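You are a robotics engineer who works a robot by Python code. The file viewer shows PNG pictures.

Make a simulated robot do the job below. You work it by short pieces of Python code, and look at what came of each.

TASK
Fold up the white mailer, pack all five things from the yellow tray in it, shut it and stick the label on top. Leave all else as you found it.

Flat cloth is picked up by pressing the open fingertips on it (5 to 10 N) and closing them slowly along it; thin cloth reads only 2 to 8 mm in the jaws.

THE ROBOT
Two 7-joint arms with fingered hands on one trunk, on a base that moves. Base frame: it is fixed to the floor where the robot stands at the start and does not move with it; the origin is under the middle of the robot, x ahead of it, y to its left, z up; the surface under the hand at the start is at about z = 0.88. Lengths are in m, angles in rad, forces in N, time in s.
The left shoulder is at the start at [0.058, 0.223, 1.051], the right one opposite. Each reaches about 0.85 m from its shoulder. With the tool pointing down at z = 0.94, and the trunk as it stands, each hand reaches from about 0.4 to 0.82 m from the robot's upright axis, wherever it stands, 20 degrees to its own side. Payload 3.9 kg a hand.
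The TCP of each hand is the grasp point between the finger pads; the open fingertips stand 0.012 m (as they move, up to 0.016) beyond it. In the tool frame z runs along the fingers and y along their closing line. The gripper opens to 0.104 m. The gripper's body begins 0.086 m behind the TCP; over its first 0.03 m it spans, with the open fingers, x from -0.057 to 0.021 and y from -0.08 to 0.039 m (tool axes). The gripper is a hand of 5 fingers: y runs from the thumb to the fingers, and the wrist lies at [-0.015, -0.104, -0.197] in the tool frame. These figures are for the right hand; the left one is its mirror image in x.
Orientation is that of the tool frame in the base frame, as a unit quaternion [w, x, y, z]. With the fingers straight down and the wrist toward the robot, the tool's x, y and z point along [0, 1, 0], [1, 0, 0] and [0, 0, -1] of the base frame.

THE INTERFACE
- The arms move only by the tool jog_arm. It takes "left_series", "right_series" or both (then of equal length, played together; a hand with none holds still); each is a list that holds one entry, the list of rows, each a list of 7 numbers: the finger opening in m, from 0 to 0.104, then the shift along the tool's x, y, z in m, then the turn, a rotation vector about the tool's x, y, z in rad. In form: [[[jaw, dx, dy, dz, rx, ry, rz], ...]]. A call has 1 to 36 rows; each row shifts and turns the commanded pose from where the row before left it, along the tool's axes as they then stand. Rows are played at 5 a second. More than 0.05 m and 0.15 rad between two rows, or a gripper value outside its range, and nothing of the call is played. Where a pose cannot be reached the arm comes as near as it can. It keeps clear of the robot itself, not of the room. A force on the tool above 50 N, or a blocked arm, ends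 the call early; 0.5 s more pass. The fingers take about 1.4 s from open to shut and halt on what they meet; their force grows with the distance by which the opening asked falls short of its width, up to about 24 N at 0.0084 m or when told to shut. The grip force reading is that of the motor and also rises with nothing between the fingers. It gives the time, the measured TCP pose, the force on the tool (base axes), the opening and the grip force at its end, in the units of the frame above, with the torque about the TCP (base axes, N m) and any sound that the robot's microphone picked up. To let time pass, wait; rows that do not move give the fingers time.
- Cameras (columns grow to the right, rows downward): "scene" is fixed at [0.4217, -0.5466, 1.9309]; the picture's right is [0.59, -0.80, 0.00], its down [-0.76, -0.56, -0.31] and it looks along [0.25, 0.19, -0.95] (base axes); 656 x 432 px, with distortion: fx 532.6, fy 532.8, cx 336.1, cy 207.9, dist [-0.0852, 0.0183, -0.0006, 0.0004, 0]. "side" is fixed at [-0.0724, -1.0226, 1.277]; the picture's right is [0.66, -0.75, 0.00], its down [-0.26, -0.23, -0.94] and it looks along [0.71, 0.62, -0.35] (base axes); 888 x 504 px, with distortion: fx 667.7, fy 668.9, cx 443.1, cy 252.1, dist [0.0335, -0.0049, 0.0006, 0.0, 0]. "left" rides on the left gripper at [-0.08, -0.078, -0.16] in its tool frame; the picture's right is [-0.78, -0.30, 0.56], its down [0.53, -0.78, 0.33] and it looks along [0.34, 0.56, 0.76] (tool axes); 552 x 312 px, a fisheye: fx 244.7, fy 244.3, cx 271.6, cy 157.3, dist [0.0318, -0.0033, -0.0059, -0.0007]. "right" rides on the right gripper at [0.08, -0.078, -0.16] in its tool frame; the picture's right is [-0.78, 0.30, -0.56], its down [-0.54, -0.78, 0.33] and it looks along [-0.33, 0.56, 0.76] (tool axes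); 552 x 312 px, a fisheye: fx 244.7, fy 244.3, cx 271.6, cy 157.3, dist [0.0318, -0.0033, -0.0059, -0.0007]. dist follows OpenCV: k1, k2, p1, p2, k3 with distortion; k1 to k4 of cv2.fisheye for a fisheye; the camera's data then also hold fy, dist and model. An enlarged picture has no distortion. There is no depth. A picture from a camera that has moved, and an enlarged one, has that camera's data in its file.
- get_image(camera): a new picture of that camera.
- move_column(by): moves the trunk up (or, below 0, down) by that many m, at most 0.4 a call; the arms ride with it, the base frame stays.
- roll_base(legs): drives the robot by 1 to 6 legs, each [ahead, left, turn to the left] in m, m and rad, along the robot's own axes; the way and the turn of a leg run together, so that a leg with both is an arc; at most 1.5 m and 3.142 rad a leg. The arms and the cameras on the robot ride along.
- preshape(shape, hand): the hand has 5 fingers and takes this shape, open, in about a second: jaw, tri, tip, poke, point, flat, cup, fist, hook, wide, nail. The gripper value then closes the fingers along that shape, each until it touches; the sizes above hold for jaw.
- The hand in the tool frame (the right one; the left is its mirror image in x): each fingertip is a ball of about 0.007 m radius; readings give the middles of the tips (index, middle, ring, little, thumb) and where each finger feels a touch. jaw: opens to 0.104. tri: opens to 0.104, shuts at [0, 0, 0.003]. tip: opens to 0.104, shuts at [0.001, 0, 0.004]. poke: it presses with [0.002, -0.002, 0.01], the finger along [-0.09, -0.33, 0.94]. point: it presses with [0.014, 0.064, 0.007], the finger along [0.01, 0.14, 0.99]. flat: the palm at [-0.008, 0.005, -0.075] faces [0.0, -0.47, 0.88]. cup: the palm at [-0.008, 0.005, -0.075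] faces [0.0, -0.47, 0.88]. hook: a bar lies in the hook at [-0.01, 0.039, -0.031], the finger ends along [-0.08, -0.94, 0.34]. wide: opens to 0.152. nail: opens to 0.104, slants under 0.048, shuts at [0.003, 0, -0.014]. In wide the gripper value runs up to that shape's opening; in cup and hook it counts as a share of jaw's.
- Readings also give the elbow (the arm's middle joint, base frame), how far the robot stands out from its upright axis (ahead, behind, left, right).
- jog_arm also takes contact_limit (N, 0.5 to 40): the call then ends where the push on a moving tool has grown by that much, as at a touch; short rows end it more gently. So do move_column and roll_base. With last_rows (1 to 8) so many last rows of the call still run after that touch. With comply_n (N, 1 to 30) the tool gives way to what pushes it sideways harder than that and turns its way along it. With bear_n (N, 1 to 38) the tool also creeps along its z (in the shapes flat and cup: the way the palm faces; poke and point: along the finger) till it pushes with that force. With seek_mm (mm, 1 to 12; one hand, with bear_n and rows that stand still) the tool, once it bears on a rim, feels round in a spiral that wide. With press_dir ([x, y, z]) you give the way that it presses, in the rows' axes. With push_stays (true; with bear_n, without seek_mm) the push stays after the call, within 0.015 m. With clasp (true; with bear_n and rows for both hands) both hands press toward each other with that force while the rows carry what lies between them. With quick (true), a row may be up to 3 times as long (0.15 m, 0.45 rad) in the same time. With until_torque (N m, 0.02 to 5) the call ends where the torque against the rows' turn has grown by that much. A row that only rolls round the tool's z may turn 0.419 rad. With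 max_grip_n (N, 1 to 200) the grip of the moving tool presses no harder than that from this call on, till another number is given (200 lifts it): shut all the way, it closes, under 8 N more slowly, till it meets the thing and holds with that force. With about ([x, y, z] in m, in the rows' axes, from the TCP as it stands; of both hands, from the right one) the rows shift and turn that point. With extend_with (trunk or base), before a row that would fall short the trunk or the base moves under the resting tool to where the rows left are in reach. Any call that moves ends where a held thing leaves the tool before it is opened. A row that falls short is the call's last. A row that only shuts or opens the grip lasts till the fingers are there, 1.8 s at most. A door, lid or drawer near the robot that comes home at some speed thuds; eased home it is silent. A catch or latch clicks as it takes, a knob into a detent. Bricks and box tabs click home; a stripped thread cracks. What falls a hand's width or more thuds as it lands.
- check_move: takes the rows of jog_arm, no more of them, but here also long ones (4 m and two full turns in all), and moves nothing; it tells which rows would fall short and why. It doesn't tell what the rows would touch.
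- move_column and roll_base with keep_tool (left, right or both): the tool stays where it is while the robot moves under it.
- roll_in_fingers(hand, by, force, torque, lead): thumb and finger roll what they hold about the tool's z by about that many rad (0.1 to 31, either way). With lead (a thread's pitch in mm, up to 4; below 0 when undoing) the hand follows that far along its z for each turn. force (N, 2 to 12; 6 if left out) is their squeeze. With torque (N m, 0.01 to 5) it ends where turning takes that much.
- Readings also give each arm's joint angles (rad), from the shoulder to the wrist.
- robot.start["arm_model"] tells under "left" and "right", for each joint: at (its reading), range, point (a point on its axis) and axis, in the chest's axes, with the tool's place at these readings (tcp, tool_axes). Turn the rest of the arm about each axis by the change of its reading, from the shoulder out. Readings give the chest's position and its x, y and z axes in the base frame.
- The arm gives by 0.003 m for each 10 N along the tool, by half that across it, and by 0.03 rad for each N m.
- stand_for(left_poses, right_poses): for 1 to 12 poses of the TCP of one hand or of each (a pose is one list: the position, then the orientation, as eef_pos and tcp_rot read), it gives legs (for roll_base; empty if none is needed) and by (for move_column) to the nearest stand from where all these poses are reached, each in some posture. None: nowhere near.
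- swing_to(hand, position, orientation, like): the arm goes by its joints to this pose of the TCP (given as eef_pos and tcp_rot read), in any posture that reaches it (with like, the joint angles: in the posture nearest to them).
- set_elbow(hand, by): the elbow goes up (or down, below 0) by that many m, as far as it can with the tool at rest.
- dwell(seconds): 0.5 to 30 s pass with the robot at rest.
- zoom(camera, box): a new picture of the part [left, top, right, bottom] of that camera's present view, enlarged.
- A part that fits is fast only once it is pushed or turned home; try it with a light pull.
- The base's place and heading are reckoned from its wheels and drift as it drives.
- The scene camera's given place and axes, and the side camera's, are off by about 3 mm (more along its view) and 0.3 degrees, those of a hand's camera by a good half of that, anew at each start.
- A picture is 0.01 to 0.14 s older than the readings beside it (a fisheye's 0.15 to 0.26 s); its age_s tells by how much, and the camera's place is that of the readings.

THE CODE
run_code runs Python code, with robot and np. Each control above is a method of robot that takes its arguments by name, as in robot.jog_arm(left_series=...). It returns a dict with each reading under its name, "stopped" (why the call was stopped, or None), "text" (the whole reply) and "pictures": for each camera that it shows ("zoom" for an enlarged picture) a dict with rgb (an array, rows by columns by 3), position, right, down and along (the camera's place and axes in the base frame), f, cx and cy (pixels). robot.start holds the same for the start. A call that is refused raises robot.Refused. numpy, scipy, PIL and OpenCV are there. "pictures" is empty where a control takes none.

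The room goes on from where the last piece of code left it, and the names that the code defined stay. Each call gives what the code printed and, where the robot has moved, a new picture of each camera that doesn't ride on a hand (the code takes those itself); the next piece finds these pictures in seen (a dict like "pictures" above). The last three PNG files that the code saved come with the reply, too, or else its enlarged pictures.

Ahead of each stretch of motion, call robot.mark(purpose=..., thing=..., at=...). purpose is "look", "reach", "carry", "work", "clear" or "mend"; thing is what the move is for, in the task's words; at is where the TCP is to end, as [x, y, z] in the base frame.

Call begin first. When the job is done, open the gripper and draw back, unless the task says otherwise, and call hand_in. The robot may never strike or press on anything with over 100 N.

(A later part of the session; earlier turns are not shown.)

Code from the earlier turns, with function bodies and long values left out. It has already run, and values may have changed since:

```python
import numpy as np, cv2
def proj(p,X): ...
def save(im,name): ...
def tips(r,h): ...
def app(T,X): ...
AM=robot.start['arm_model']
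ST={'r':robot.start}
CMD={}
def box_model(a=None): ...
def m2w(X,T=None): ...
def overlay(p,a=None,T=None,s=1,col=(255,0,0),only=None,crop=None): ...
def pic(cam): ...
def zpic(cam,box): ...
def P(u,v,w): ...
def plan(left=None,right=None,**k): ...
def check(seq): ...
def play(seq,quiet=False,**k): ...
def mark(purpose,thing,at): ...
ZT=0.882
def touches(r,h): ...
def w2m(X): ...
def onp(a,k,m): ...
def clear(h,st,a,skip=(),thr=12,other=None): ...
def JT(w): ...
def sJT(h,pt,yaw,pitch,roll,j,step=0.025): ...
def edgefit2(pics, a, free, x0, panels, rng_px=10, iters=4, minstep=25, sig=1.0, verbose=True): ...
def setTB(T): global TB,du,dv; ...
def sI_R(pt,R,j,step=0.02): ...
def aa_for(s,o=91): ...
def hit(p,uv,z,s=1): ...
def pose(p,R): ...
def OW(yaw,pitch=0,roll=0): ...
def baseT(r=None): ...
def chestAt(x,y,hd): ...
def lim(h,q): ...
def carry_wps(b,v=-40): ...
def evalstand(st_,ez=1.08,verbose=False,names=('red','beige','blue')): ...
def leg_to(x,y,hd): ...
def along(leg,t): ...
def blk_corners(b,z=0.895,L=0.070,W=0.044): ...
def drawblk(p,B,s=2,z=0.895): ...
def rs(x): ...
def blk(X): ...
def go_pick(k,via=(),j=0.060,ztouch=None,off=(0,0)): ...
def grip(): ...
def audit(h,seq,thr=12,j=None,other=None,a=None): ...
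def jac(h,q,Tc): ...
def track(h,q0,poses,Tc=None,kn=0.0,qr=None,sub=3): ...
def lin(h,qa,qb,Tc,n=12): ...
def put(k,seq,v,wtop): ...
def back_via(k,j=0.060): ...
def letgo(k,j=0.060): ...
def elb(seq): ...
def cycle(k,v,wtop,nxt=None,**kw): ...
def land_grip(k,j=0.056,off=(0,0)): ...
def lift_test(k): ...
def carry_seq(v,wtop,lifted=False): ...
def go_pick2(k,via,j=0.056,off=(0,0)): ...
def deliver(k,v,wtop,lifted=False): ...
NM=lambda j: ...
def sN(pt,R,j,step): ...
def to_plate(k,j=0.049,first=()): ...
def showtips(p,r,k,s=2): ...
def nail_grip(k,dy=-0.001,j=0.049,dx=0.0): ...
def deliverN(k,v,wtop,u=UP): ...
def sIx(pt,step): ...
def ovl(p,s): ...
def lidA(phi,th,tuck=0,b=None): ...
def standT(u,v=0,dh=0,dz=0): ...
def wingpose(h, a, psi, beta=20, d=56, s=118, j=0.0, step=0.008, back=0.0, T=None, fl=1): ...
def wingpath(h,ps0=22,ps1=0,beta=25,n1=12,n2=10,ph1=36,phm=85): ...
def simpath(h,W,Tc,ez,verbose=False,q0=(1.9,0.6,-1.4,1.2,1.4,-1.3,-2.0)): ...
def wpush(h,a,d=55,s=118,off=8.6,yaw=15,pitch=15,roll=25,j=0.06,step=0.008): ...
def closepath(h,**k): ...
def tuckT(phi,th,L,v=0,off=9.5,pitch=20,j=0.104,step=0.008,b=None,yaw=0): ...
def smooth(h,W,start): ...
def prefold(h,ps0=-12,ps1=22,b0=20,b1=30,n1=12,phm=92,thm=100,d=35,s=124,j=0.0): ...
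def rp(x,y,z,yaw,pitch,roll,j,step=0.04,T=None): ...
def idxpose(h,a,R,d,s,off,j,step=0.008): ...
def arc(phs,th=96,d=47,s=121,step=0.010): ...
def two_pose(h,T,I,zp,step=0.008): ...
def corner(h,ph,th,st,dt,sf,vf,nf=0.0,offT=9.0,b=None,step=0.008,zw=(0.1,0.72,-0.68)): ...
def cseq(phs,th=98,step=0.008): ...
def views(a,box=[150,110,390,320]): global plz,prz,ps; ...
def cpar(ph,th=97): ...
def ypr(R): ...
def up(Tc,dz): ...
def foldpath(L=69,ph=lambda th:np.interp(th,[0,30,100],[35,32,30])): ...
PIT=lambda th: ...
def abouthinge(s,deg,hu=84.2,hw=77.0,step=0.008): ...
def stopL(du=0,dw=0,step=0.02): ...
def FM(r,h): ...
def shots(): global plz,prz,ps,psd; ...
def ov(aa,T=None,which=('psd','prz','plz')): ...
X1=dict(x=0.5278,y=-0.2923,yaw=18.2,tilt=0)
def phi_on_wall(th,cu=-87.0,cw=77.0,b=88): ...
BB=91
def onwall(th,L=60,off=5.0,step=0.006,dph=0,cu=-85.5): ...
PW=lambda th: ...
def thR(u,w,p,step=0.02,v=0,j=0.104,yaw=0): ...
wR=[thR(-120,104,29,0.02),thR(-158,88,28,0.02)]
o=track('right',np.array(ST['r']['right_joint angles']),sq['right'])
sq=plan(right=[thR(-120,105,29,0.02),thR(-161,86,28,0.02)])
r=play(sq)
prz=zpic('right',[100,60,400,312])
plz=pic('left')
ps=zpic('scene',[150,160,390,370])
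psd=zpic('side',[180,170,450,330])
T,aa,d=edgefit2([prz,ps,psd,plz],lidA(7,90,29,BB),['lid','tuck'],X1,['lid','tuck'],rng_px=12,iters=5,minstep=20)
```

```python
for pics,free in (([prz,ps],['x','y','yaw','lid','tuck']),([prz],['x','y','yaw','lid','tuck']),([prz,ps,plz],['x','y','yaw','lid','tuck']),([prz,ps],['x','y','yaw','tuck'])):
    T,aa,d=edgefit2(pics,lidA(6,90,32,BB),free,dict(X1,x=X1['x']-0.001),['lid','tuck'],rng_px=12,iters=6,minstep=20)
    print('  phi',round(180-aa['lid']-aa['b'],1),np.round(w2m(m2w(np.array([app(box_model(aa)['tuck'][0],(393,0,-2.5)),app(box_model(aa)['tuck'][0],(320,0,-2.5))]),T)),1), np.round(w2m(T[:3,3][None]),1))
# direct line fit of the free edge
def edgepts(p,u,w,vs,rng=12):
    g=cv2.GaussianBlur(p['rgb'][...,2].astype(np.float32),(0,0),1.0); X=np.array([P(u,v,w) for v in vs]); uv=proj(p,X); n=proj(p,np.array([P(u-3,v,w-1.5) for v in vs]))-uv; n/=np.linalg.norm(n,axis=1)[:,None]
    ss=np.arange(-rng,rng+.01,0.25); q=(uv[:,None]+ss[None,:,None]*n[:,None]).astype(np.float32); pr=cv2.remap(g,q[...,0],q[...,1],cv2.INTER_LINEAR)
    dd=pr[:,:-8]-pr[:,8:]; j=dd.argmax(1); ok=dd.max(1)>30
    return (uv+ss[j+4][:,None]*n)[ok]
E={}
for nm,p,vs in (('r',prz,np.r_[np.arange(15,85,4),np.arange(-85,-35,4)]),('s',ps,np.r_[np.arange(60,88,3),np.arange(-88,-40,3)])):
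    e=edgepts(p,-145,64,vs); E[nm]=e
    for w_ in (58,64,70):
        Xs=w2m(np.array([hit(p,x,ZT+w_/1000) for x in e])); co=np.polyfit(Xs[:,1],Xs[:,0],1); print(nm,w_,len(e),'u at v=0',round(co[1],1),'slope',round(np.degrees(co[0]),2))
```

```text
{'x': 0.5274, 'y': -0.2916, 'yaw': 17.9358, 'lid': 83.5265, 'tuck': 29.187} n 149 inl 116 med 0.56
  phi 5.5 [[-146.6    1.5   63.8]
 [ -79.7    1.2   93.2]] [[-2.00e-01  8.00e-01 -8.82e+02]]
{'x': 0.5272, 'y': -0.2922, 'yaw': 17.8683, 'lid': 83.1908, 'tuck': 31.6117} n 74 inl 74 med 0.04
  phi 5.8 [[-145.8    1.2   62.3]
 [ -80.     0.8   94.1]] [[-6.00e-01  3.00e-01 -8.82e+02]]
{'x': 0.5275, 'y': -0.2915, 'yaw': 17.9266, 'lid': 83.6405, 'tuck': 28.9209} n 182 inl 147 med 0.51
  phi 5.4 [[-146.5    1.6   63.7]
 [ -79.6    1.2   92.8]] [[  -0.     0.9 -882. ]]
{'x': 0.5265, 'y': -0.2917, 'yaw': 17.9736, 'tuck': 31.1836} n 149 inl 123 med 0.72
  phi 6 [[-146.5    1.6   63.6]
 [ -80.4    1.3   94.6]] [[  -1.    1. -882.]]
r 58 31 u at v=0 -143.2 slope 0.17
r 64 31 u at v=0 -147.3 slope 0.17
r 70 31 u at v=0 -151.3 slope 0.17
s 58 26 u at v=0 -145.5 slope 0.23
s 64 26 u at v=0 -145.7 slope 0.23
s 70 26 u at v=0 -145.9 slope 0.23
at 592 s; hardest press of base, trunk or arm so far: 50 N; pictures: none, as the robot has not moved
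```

```python
def ballR(u,w,p=28,step=0.01,load=0.0,**k): return thR(u+1.8+0.8*load,w-2.5,p,step,v=1.5,**k)
wR=[ballR(-161,63,28,0.012),ballR(-158,58.5,28,0.005),ballR(-150.5,61.2,28,0.003)]
sq=plan(right=wR); sq['right']+=[sq['right'][-1]]*2
mark('work','mailer tuck flap',wR[-1][0])
r=play(sq); print(touches(r,'left'),touches(r,'right')); print(FM(r,'left'),FM(r,'right'), r['right_fingertips'][4])
def nu(r):
    t=touches(r,'right').get('th'); c=w2m(tips(r,'right'))[4]
    if t is None: return None
    d=np.array(t)-c; return round(np.degrees(np.arctan2(d[2],d[0])),1),round(np.linalg.norm(d),1),np.round(c,1)
print(nu(r))
prz=zpic('right',[200,170,330,290]); save(prz['rgb'],'a.png')
```

```text
t 594.1 stopped None
  | right joints allow a turn about the tool's z of: [1.047, -1.396]
  | hardest press of base, trunk or arm so far: 50 N
  | stops so far: 1
right uvz [-9.98e+01  3.00e-01  9.71e+02] F [-1.2 -0.1 -0.5] w 0.1031 gf 0.1 jaw q [ 2.42  0.18 -1.93  2.28  0.94 -1.55  2.18] cmd-meas [2.2 1.2 0.3] 0.2
    idx [-48.9   6.5 994.2] mid [-46.7 -11.1 995. ] thumb [-1.529e+02 -7.000e-01  9.412e+02] {'right_touch': [None, None, None, None, [-0.0001, -0.053, 0.0002]]}
{'idx': [79.8, -16.3, 78.1]} {'th': [-146.4, 0.1, 63.8]}
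[0.12 0.12 0.04] [-1.56 -0.04  0.65] [-0.0009, -0.0609, 0.0012]
(np.float64(35.3), np.float64(8.0), array([-152.9,   -0.7,   59.2]))
at 594 s; hardest press of base, trunk or arm so far: 50 N; pictures: scene, side, a.png
```

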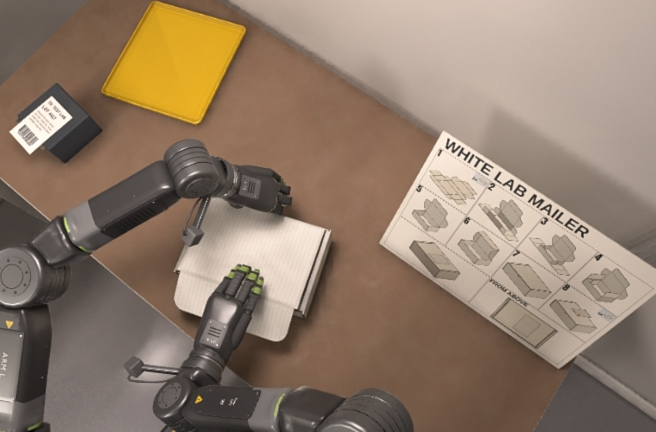

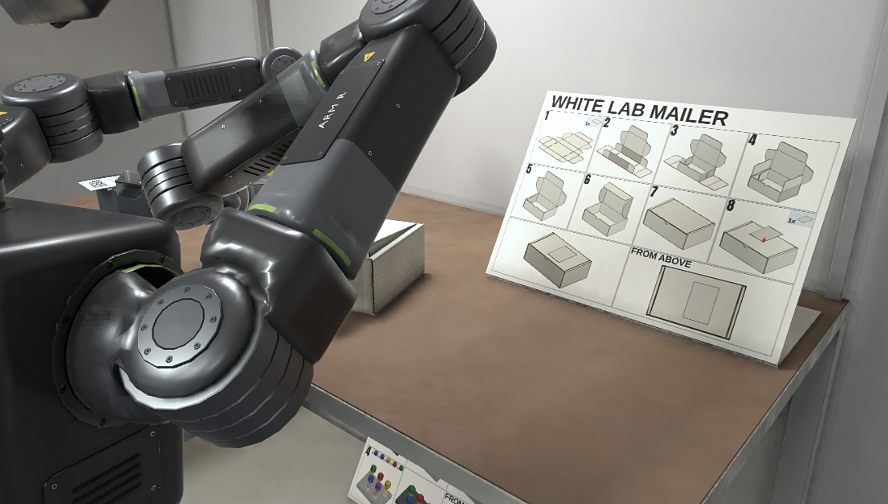

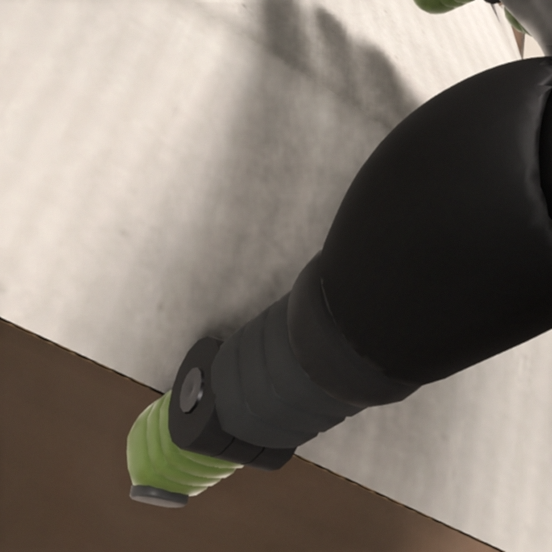

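```python
def tipball(ph,th,nu_=14,p=26,load=0,step=0.006,b=None):
    c=w2m(onp(lidA(ph,90,th,BB if b is None else b),'tuck',(393,0,-2.5)))
    return ballR(c[0]-7.3*np.cos(np.radians(nu_)),c[2]-7.3*np.sin(np.radians(nu_))+1.5,p,step,load)
wR=[ballR(-155.5,60.8,28,0.005),ballR(-155,62.4,28,0.005),ballR(-150,64.2,28,0.004),tipball(11,42,p=27,load=3),tipball(18,58,p=26,load=4.5)]
for s in wR: print(np.round(w2m(s[0]+s[1]@JT(.104)),1))
sq=plan(right=wR); sq['right']+=[sq['right'][-1]]*2
for ph,th,p in ((18,58,26),(25,75,25),(29.5,90,24),(31,103,23)): print(clear('right',tipball(ph,th,p=p),lidA(ph,90,th,BB),thr=12,other=CMD['left']))
mark('work','mailer tuck flap',wR[-1][0])
r=play(sq,contact_limit=10); print(touches(r,'left'),touches(r,'right')); print(FM(r,'left'),FM(r,'right'), r['right_fingertips'][4]); print(nu(r))
prz=zpic('right',[100,30,400,312]); plz=pic('left'); ps=zpic('scene',[150,160,390,370]); psd=zpic('side',[180,150,450,330])
T,aa,d=edgefit2([prz,ps,psd,plz],lidA(18,90,58,BB),['lid','tuck'],X1,['lid','tuck'],rng_px=12,iters=5,minstep=20); print('  phi',180-aa['lid']-aa['b'],np.round(w2m(onp(aa,'tuck',(393,0,-1.25))),1))
ov(aa,None,('psd','prz'))
```

```text
[-153.7    1.5   58.3]
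[-153.2    1.5   59.9]
[-148.2    1.5   61.7]
[-142.9    1.5   68. ]
[-130.3    1.5   77.5]
[('thumb', 'tuck', -3), ('fing', 'lid', 8)]
[('thumb', 'tuck', -2), ('fing', 'lid', 7)]
[('thumb', 'tuck', -2), ('fing', 'lid', 9)]
[('thumb', 'f', 6), ('thumb', 'tuck', -2), ('fing', 'lid', 11)]
t 596.4 stopped None
  | right joints allow a turn about the tool's z of: [1.222, -1.222]
  | hardest press of base, trunk or arm so far: 50 N
  | stops so far: 1
right uvz [-80.2  -0.  989.5] F [-4.6 -1.3 -0.3] w 0.1031 gf 0.0 jaw q [ 2.45  0.23 -1.91  2.2   1.   -1.47  2.06] cmd-meas [ 2.1  1.5 -1.2] 0.3
    idx [ -28.5    6.3 1010.7] mid [ -26.3  -11.3 1011.6] thumb [-1.330e+02 -1.000e-01  9.619e+02] {'right_touch': [None, None, None, None, [0.0013, -0.0529, -0.0018]]}
{'idx': [82.1, -14.9, 79.0]} {'th': [-128.6, 1.0, 85.9]}
[ 3.2  -0.24 -0.15] [-4.68  0.    0.2 ] [0.0002, -0.0595, 0.0016]
(np.float64(53.6), np.float64(7.5), array([-1.33e+02, -1.00e-01,  7.99e+01]))
{'lid': 69.5542, 'tuck': 55.2353} n 182 inl 100 med 1.16
  phi 19.445846019419946 [-129.8    0.    87.4]
at 596 s; hardest press of base, trunk or arm so far: 50 N; pictures: scene, side, a.png, b.png
```

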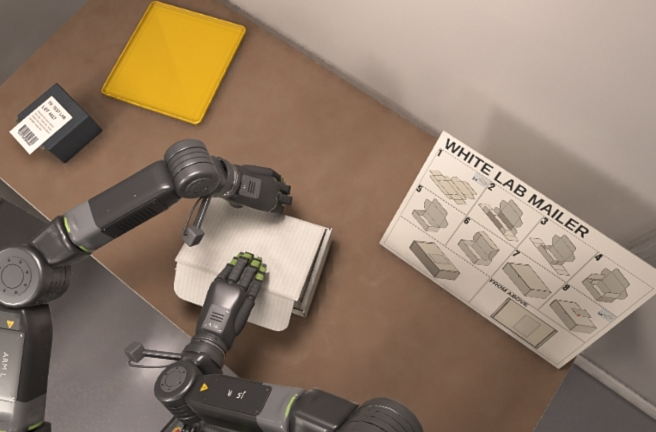

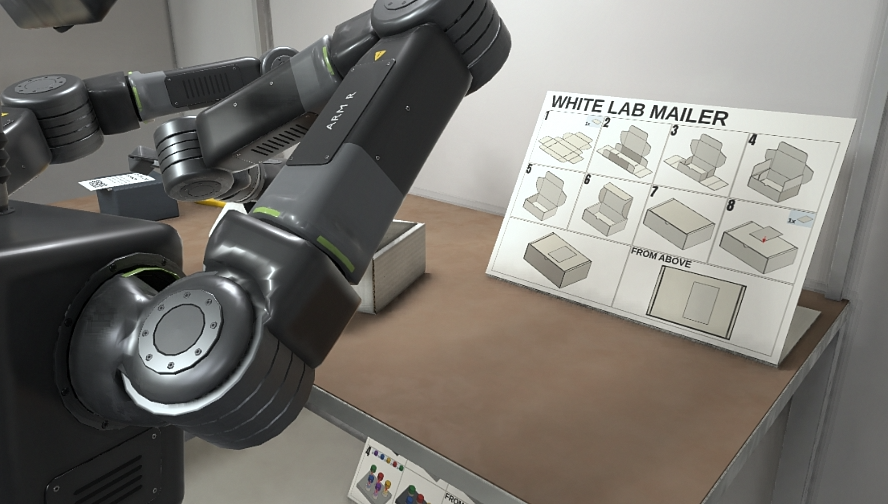

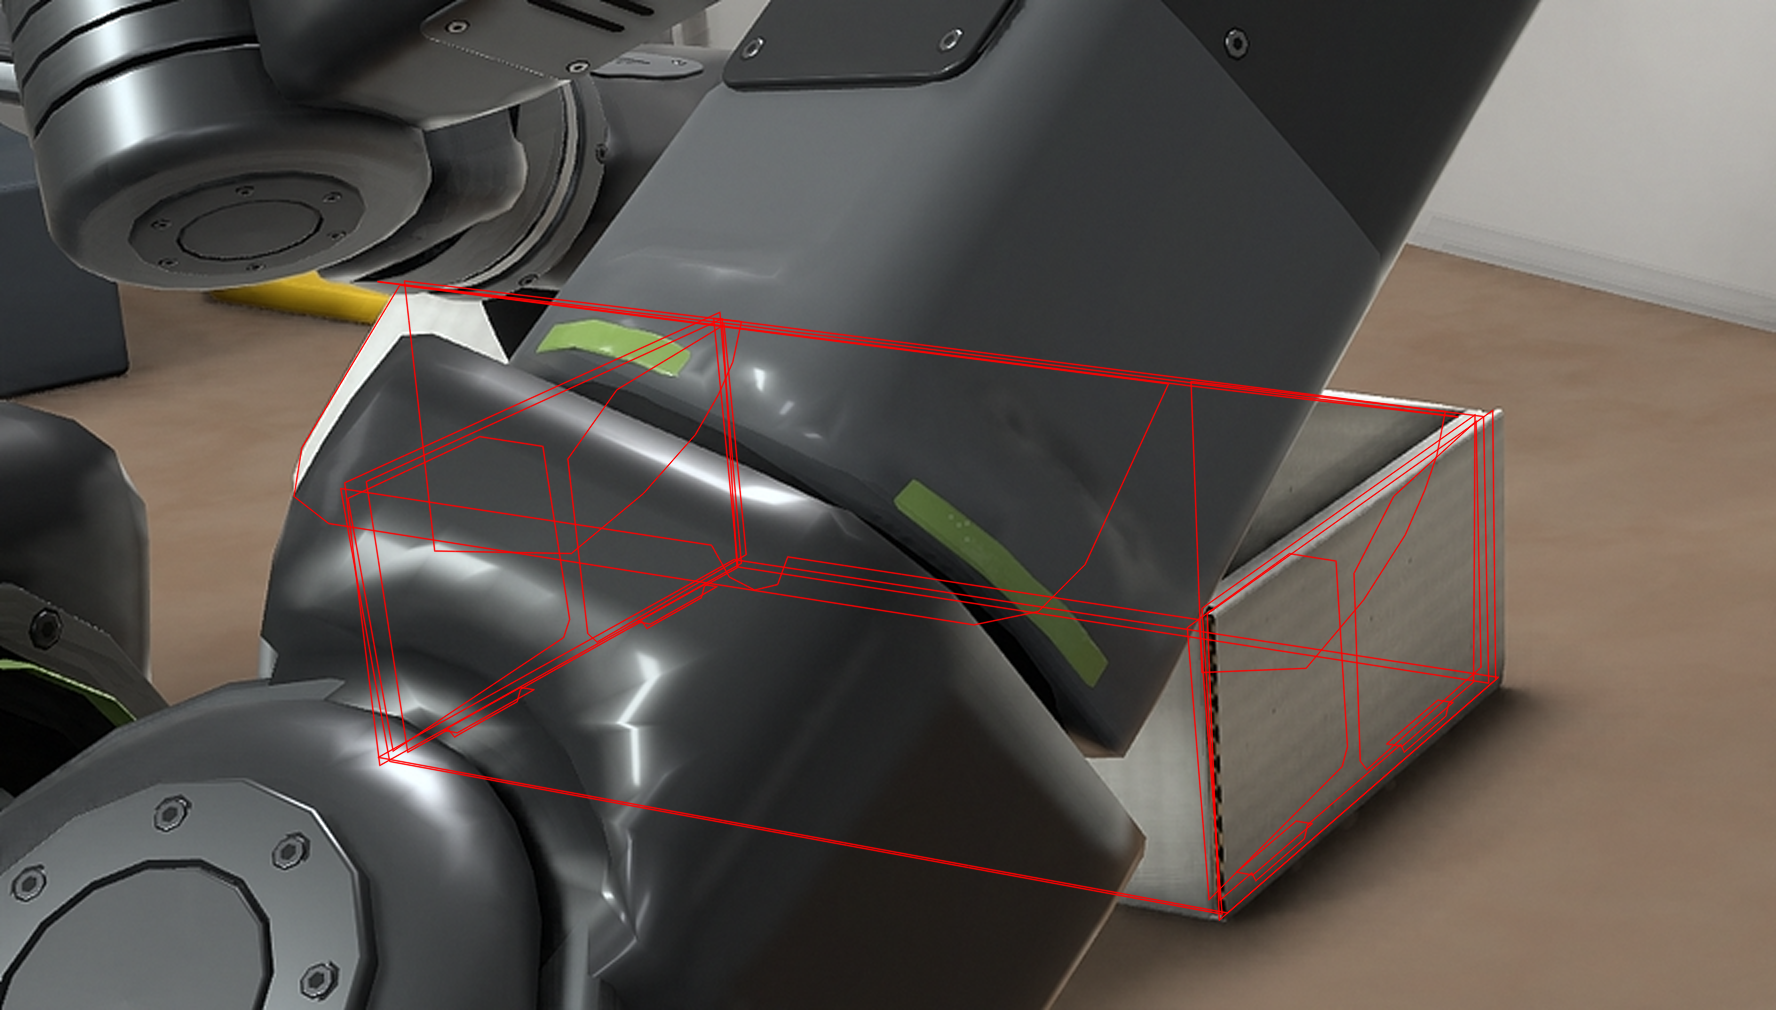

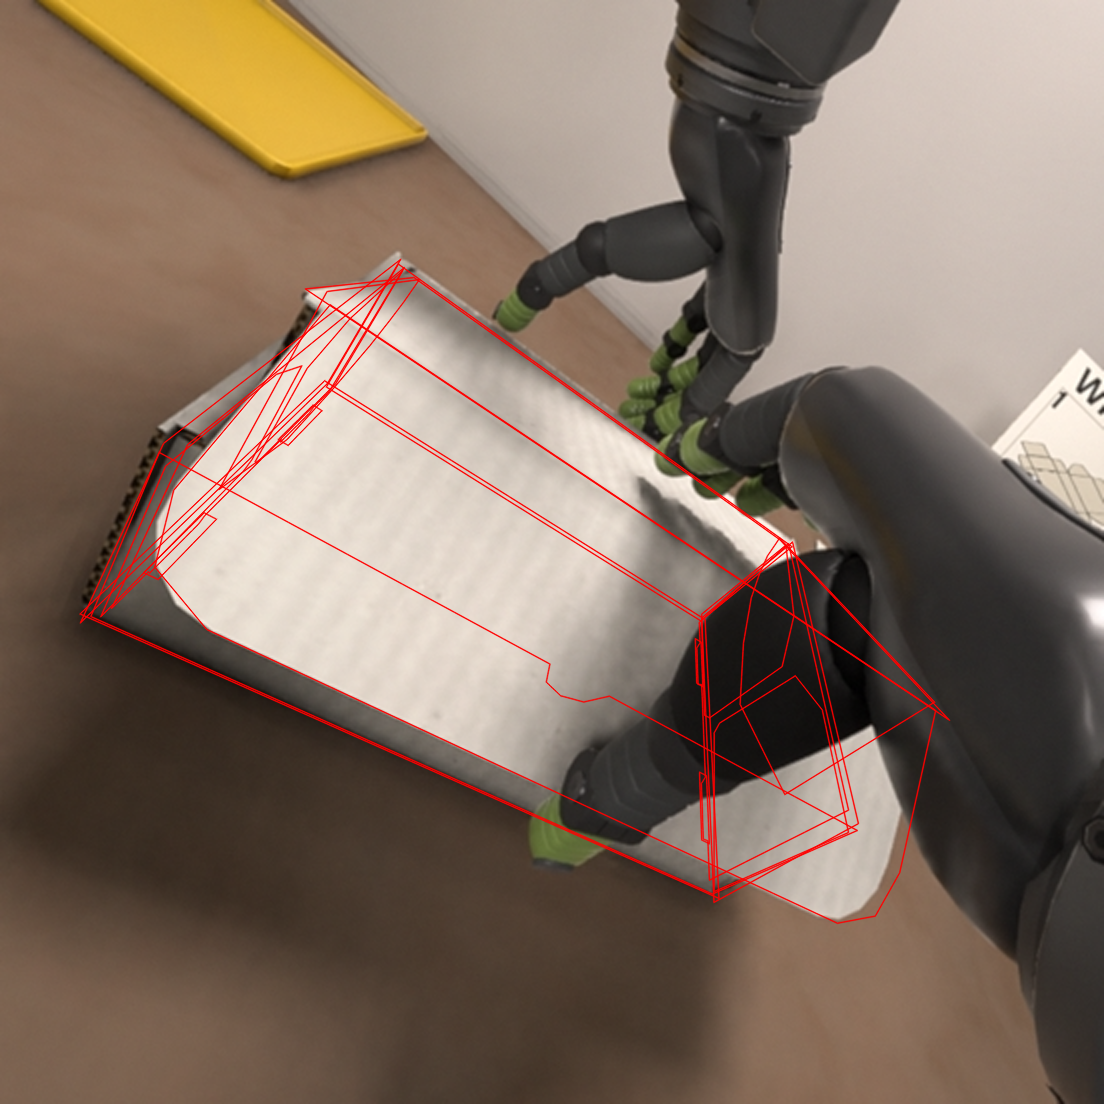

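```python
def tipball2(ph,th,p=26,load=0,step=0.006):
    c=w2m(onp(lidA(ph,90,th,90),'tuck',(393,0,-2.5)))
    return ballR(c[0]-4.4,c[2]-6+0.3,p,step,load-2.5)
print(np.round(w2m(tipball2(19.5,56,26,4.7)[0]-CMD['right'][0]+P(0,0,0)),1))
pts=((24,71,26,5.2),(28.5,87,25,5.5),(31,102,23,5.5))
wR=[tipball2(*x) for x in pts]
for s,x in zip(wR,pts): print(np.round(w2m(s[0]+s[1]@JT(.104)),1),clear('right',s,lidA(x[0],90,x[1],90),thr=12,other=CMD['left']))
sq=plan(right=wR); sq['right']+=[sq['right'][-1]]*2
mark('work','mailer tuck flap',wR[-1][0])
r=play(sq,contact_limit=7); print(touches(r,'left'),touches(r,'right')); print(FM(r,'left'),FM(r,'right'), r['right_fingertips'][4]); print(nu(r))
prz=zpic('right',[100,30,400,312]); plz=pic('left'); ps=zpic('scene',[150,160,390,370]); psd=zpic('side',[180,150,450,330])
T,aa,d=edgefit2([prz,ps,psd,plz],lidA(31,90,100,90),['lid','tuck'],X1,['lid','tuck'],rng_px=12,iters=5,minstep=20); print('  phi',180-aa['lid']-aa['b'],np.round(w2m(onp(aa,'tuck',(393,0,-1.25))),1))
ov(aa,None,('psd','prz'))
```

```text
[0.8 0.  2.1]
[-115.6    1.5   81.2] [('thumb', 'tuck', -3), ('fing', 'lid', 6)]
[-98.3   1.5  83.4] [('thumb', 'f', 7), ('thumb', 'tuck', -3), ('fing', 'lid', 6)]
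[-80.6   1.5  82.5] [('thumb', 'f', 4), ('thumb', 'tuck', -3), ('fing', 'lid', 8)]
t 599.4 stopped None
  | right joints allow a turn about the tool's z of: [1.571, -1.047]
  | hardest press of base, trunk or arm so far: 50 N
  | stops so far: 1
right uvz [-2.780e+01  8.000e-01  9.908e+02] F [-2.9  1.1  1. ] w 0.0948 gf 0.0 jaw q [ 2.41  0.26 -1.94  2.03  1.02 -1.34  1.9 ] cmd-meas [ 0.9  0.7 -0.3] 0.3
    idx [  25.     7.2 1009.1] mid [  27.3  -10.4 1009.7] thumb [-8.080e+01 -3.000e-01  9.674e+02] {'right_touch': [None, None, None, None, [0.0004, -0.0514, -0.0042]]}
{'idx': [82.3, -15.0, 78.3]} {'th': [-76.8, 1.0, 92.8]}
[ 3.81 -0.67  0.65] [-2.56 -0.01 -0.35] [-0.0009, -0.0579, 0.001]
(np.float64(61.4), np.float64(8.5), array([-80.8,  -0.3,  85.4]))
{'lid': 57.4794, 'tuck': 101.9137} n 148 inl 85 med 1.11
  phi 32.52063359050396 [-78.9   0.   94.6]
at 600 s; hardest press of base, trunk or arm so far: 50 N; pictures: scene, side, a.png, b.png
```

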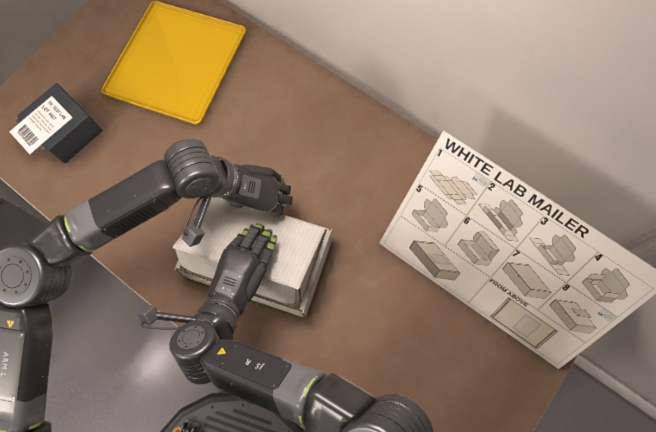

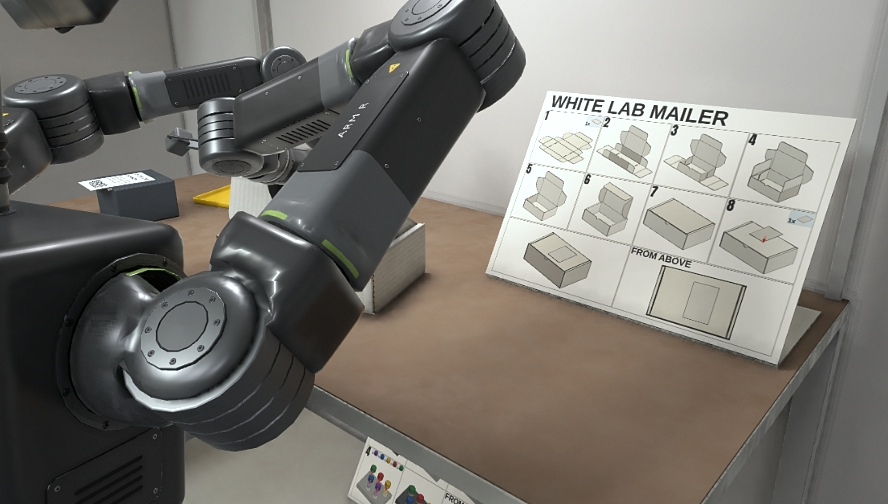

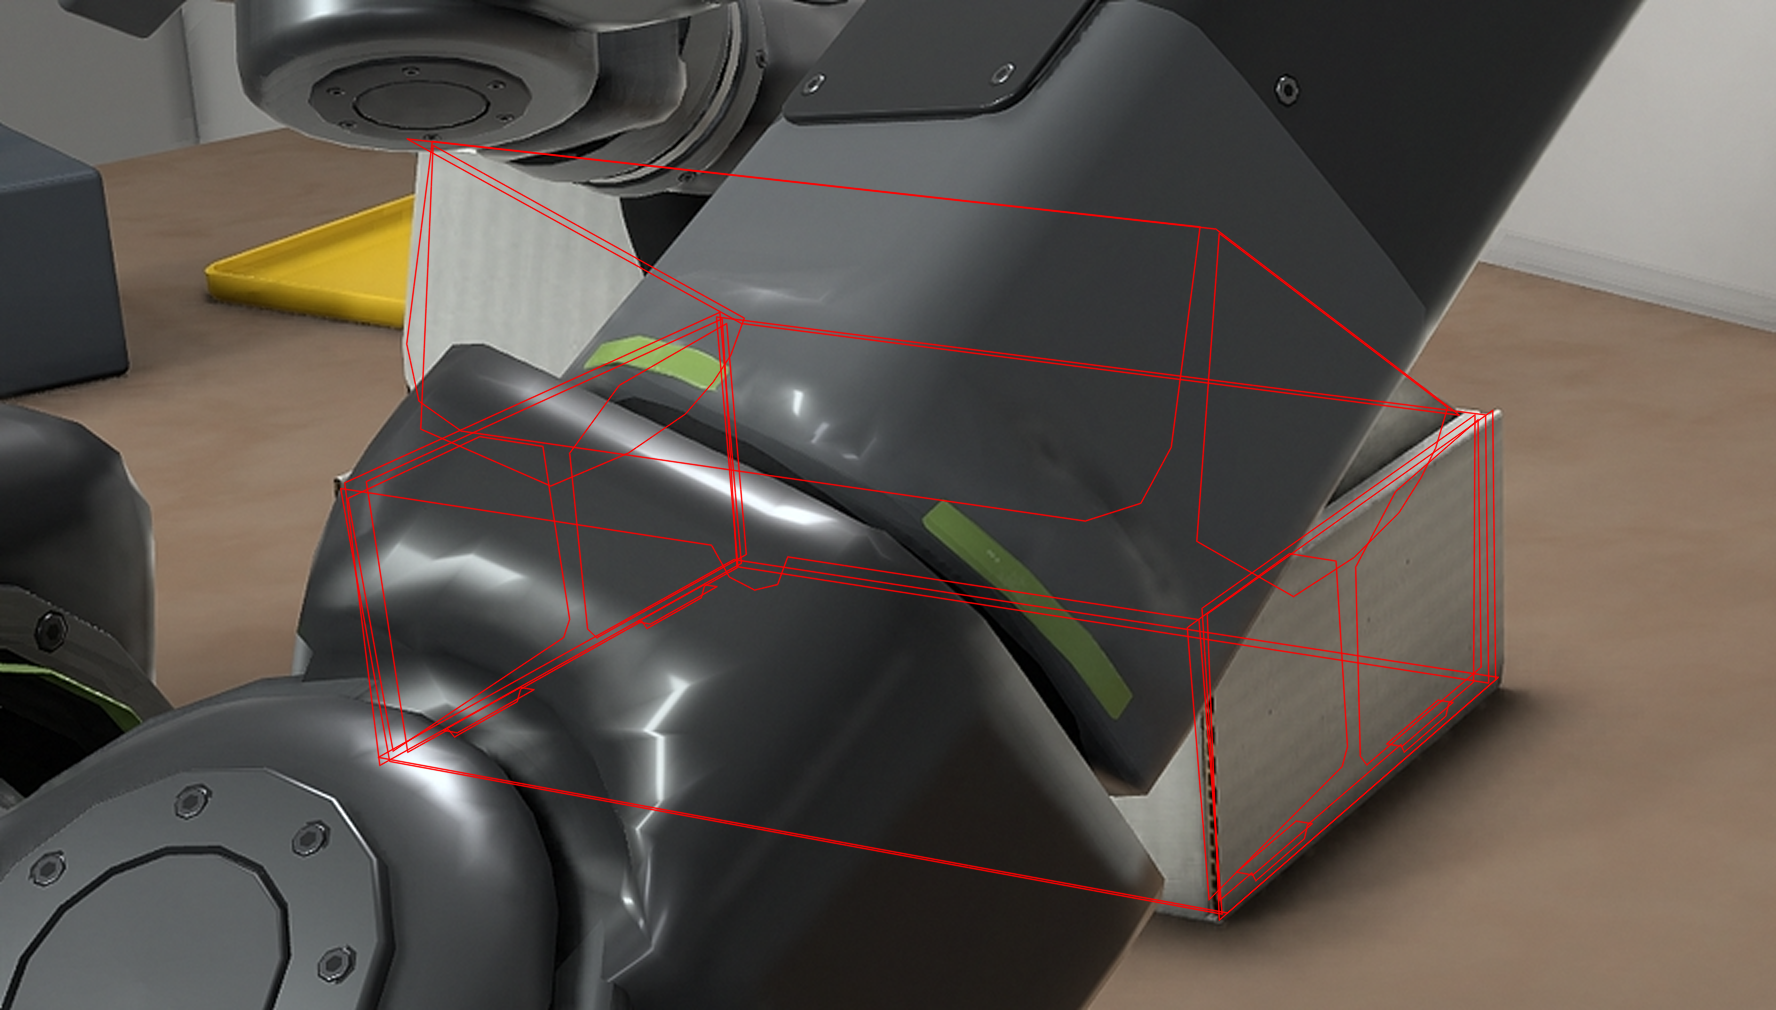

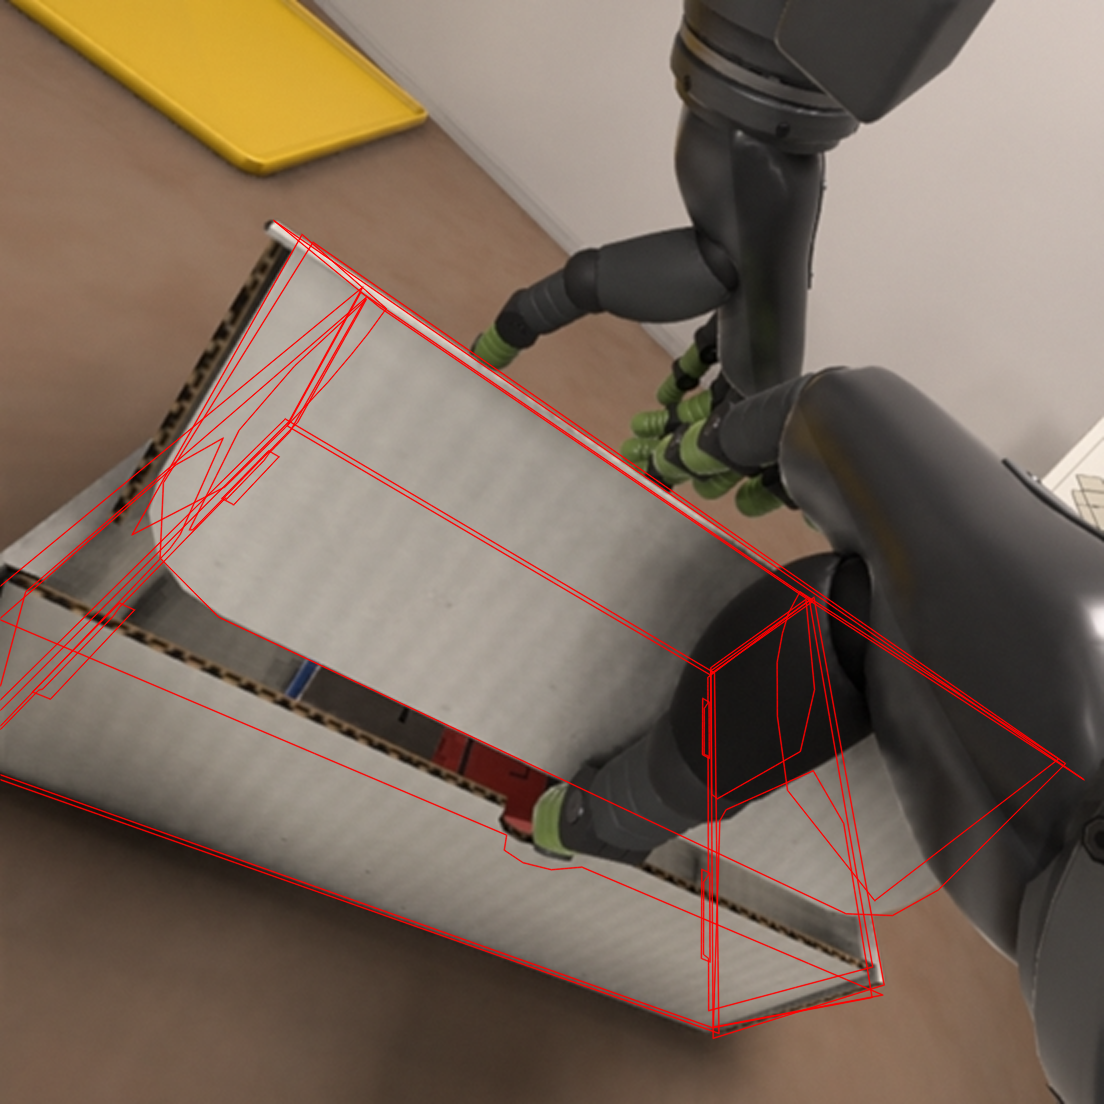

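```python
def tipball3(ph,th,p,du=-4.4,dw=-7,step=0.012):
    c=w2m(onp(lidA(ph,90,th,90),'tuck',(393,0,-2.5))); return ballR(c[0]+du,c[2]+dw,p,step,0)
pts=((32.5,86,21,-4.5,-7),(33,70,16,-5,-6.5),(33.5,56,11,-7,-6),(33.5,52,9,-15,-3))
wR=[tipball3(*x) for x in pts]
for s,x in zip(wR,pts): print(np.round(w2m(s[0]+s[1]@JT(.104)),1),clear('right',s,lidA(x[0],90,x[1],90),thr=12,other=CMD['left']))
sq=plan(right=wR); sq['right']+=[sq['right'][-1]]*2; print(len(sq['right']))
mark('work','mailer tuck flap',wR[-1][0])
r=play(sq); print(touches(r,'left'),touches(r,'right')); print(FM(r,'left'),FM(r,'right'), r['right_fingertips'][4]); print(nu(r))
prz=zpic('right',[100,30,400,312]); plz=pic('left'); ps=zpic('scene',[150,160,390,370]); psd=zpic('side',[180,120,450,330])
T,aa,d=edgefit2([prz,ps,psd,plz],lidA(34,90,54,90),['lid','tuck'],X1,['lid','tuck'],rng_px=16,iters=6,minstep=20); print('  phi',180-aa['lid']-aa['b'],np.round(w2m(onp(aa,'tuck',(393,0,-1.25))),1))
ov(aa,None,('psd','prz','ps'))
```

```text
[-100.4    1.5   95.4] [('thumb', 'tuck', -1), ('fing', 'lid', 4)]
[-114.8    1.5  112. ] [('thumb', 'tuck', -2), ('fing', 'lid', 3)]
[-124.9    1.5  129.8] [('thumb', 'tuck', -1), ('fing', 'lid', 4)]
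[-134.7    1.5  137.6] [('thumb', 'tuck', 5), ('fing', 'lid', 2)]
8
t 602.0 stopped None
  | right joints allow a turn about the tool's z of: [2.094, -3.84]
  | hardest press of base, trunk or arm so far: 50 N
  | stops so far: 1
right uvz [-7.6800e+01  6.0000e-01  1.0335e+03] F [-0.4  0.3  0. ] w 0.1014 gf 0.2 jaw q [ 2.49  0.31 -1.79  1.95  1.43 -1.38  1.66] cmd-meas [ 0.5  0.9 -1.6] 0.4
    idx [ -20.2    6.5 1039.3] mid [ -18.9  -10.8 1039. ] thumb [-1.3490e+02  1.0000e-01  1.0226e+03] {}
{'idx': [80.3, -15.3, 77.2], 'th': [75.8, 78.7, 81.8]} {}
[ 1.05 -0.38  0.7 ] [-0.    0.13 -0.04] [-0.0004, -0.059, 0.0015]
None
{'lid': 55.2777, 'tuck': 52.7923} n 132 inl 74 med 1.47
  phi 34.722341867279596 [-119.3    0.   145.3]
at 602 s; hardest press of base, trunk or arm so far: 50 N; pictures: scene, side, a.png, b.png, c.png
```

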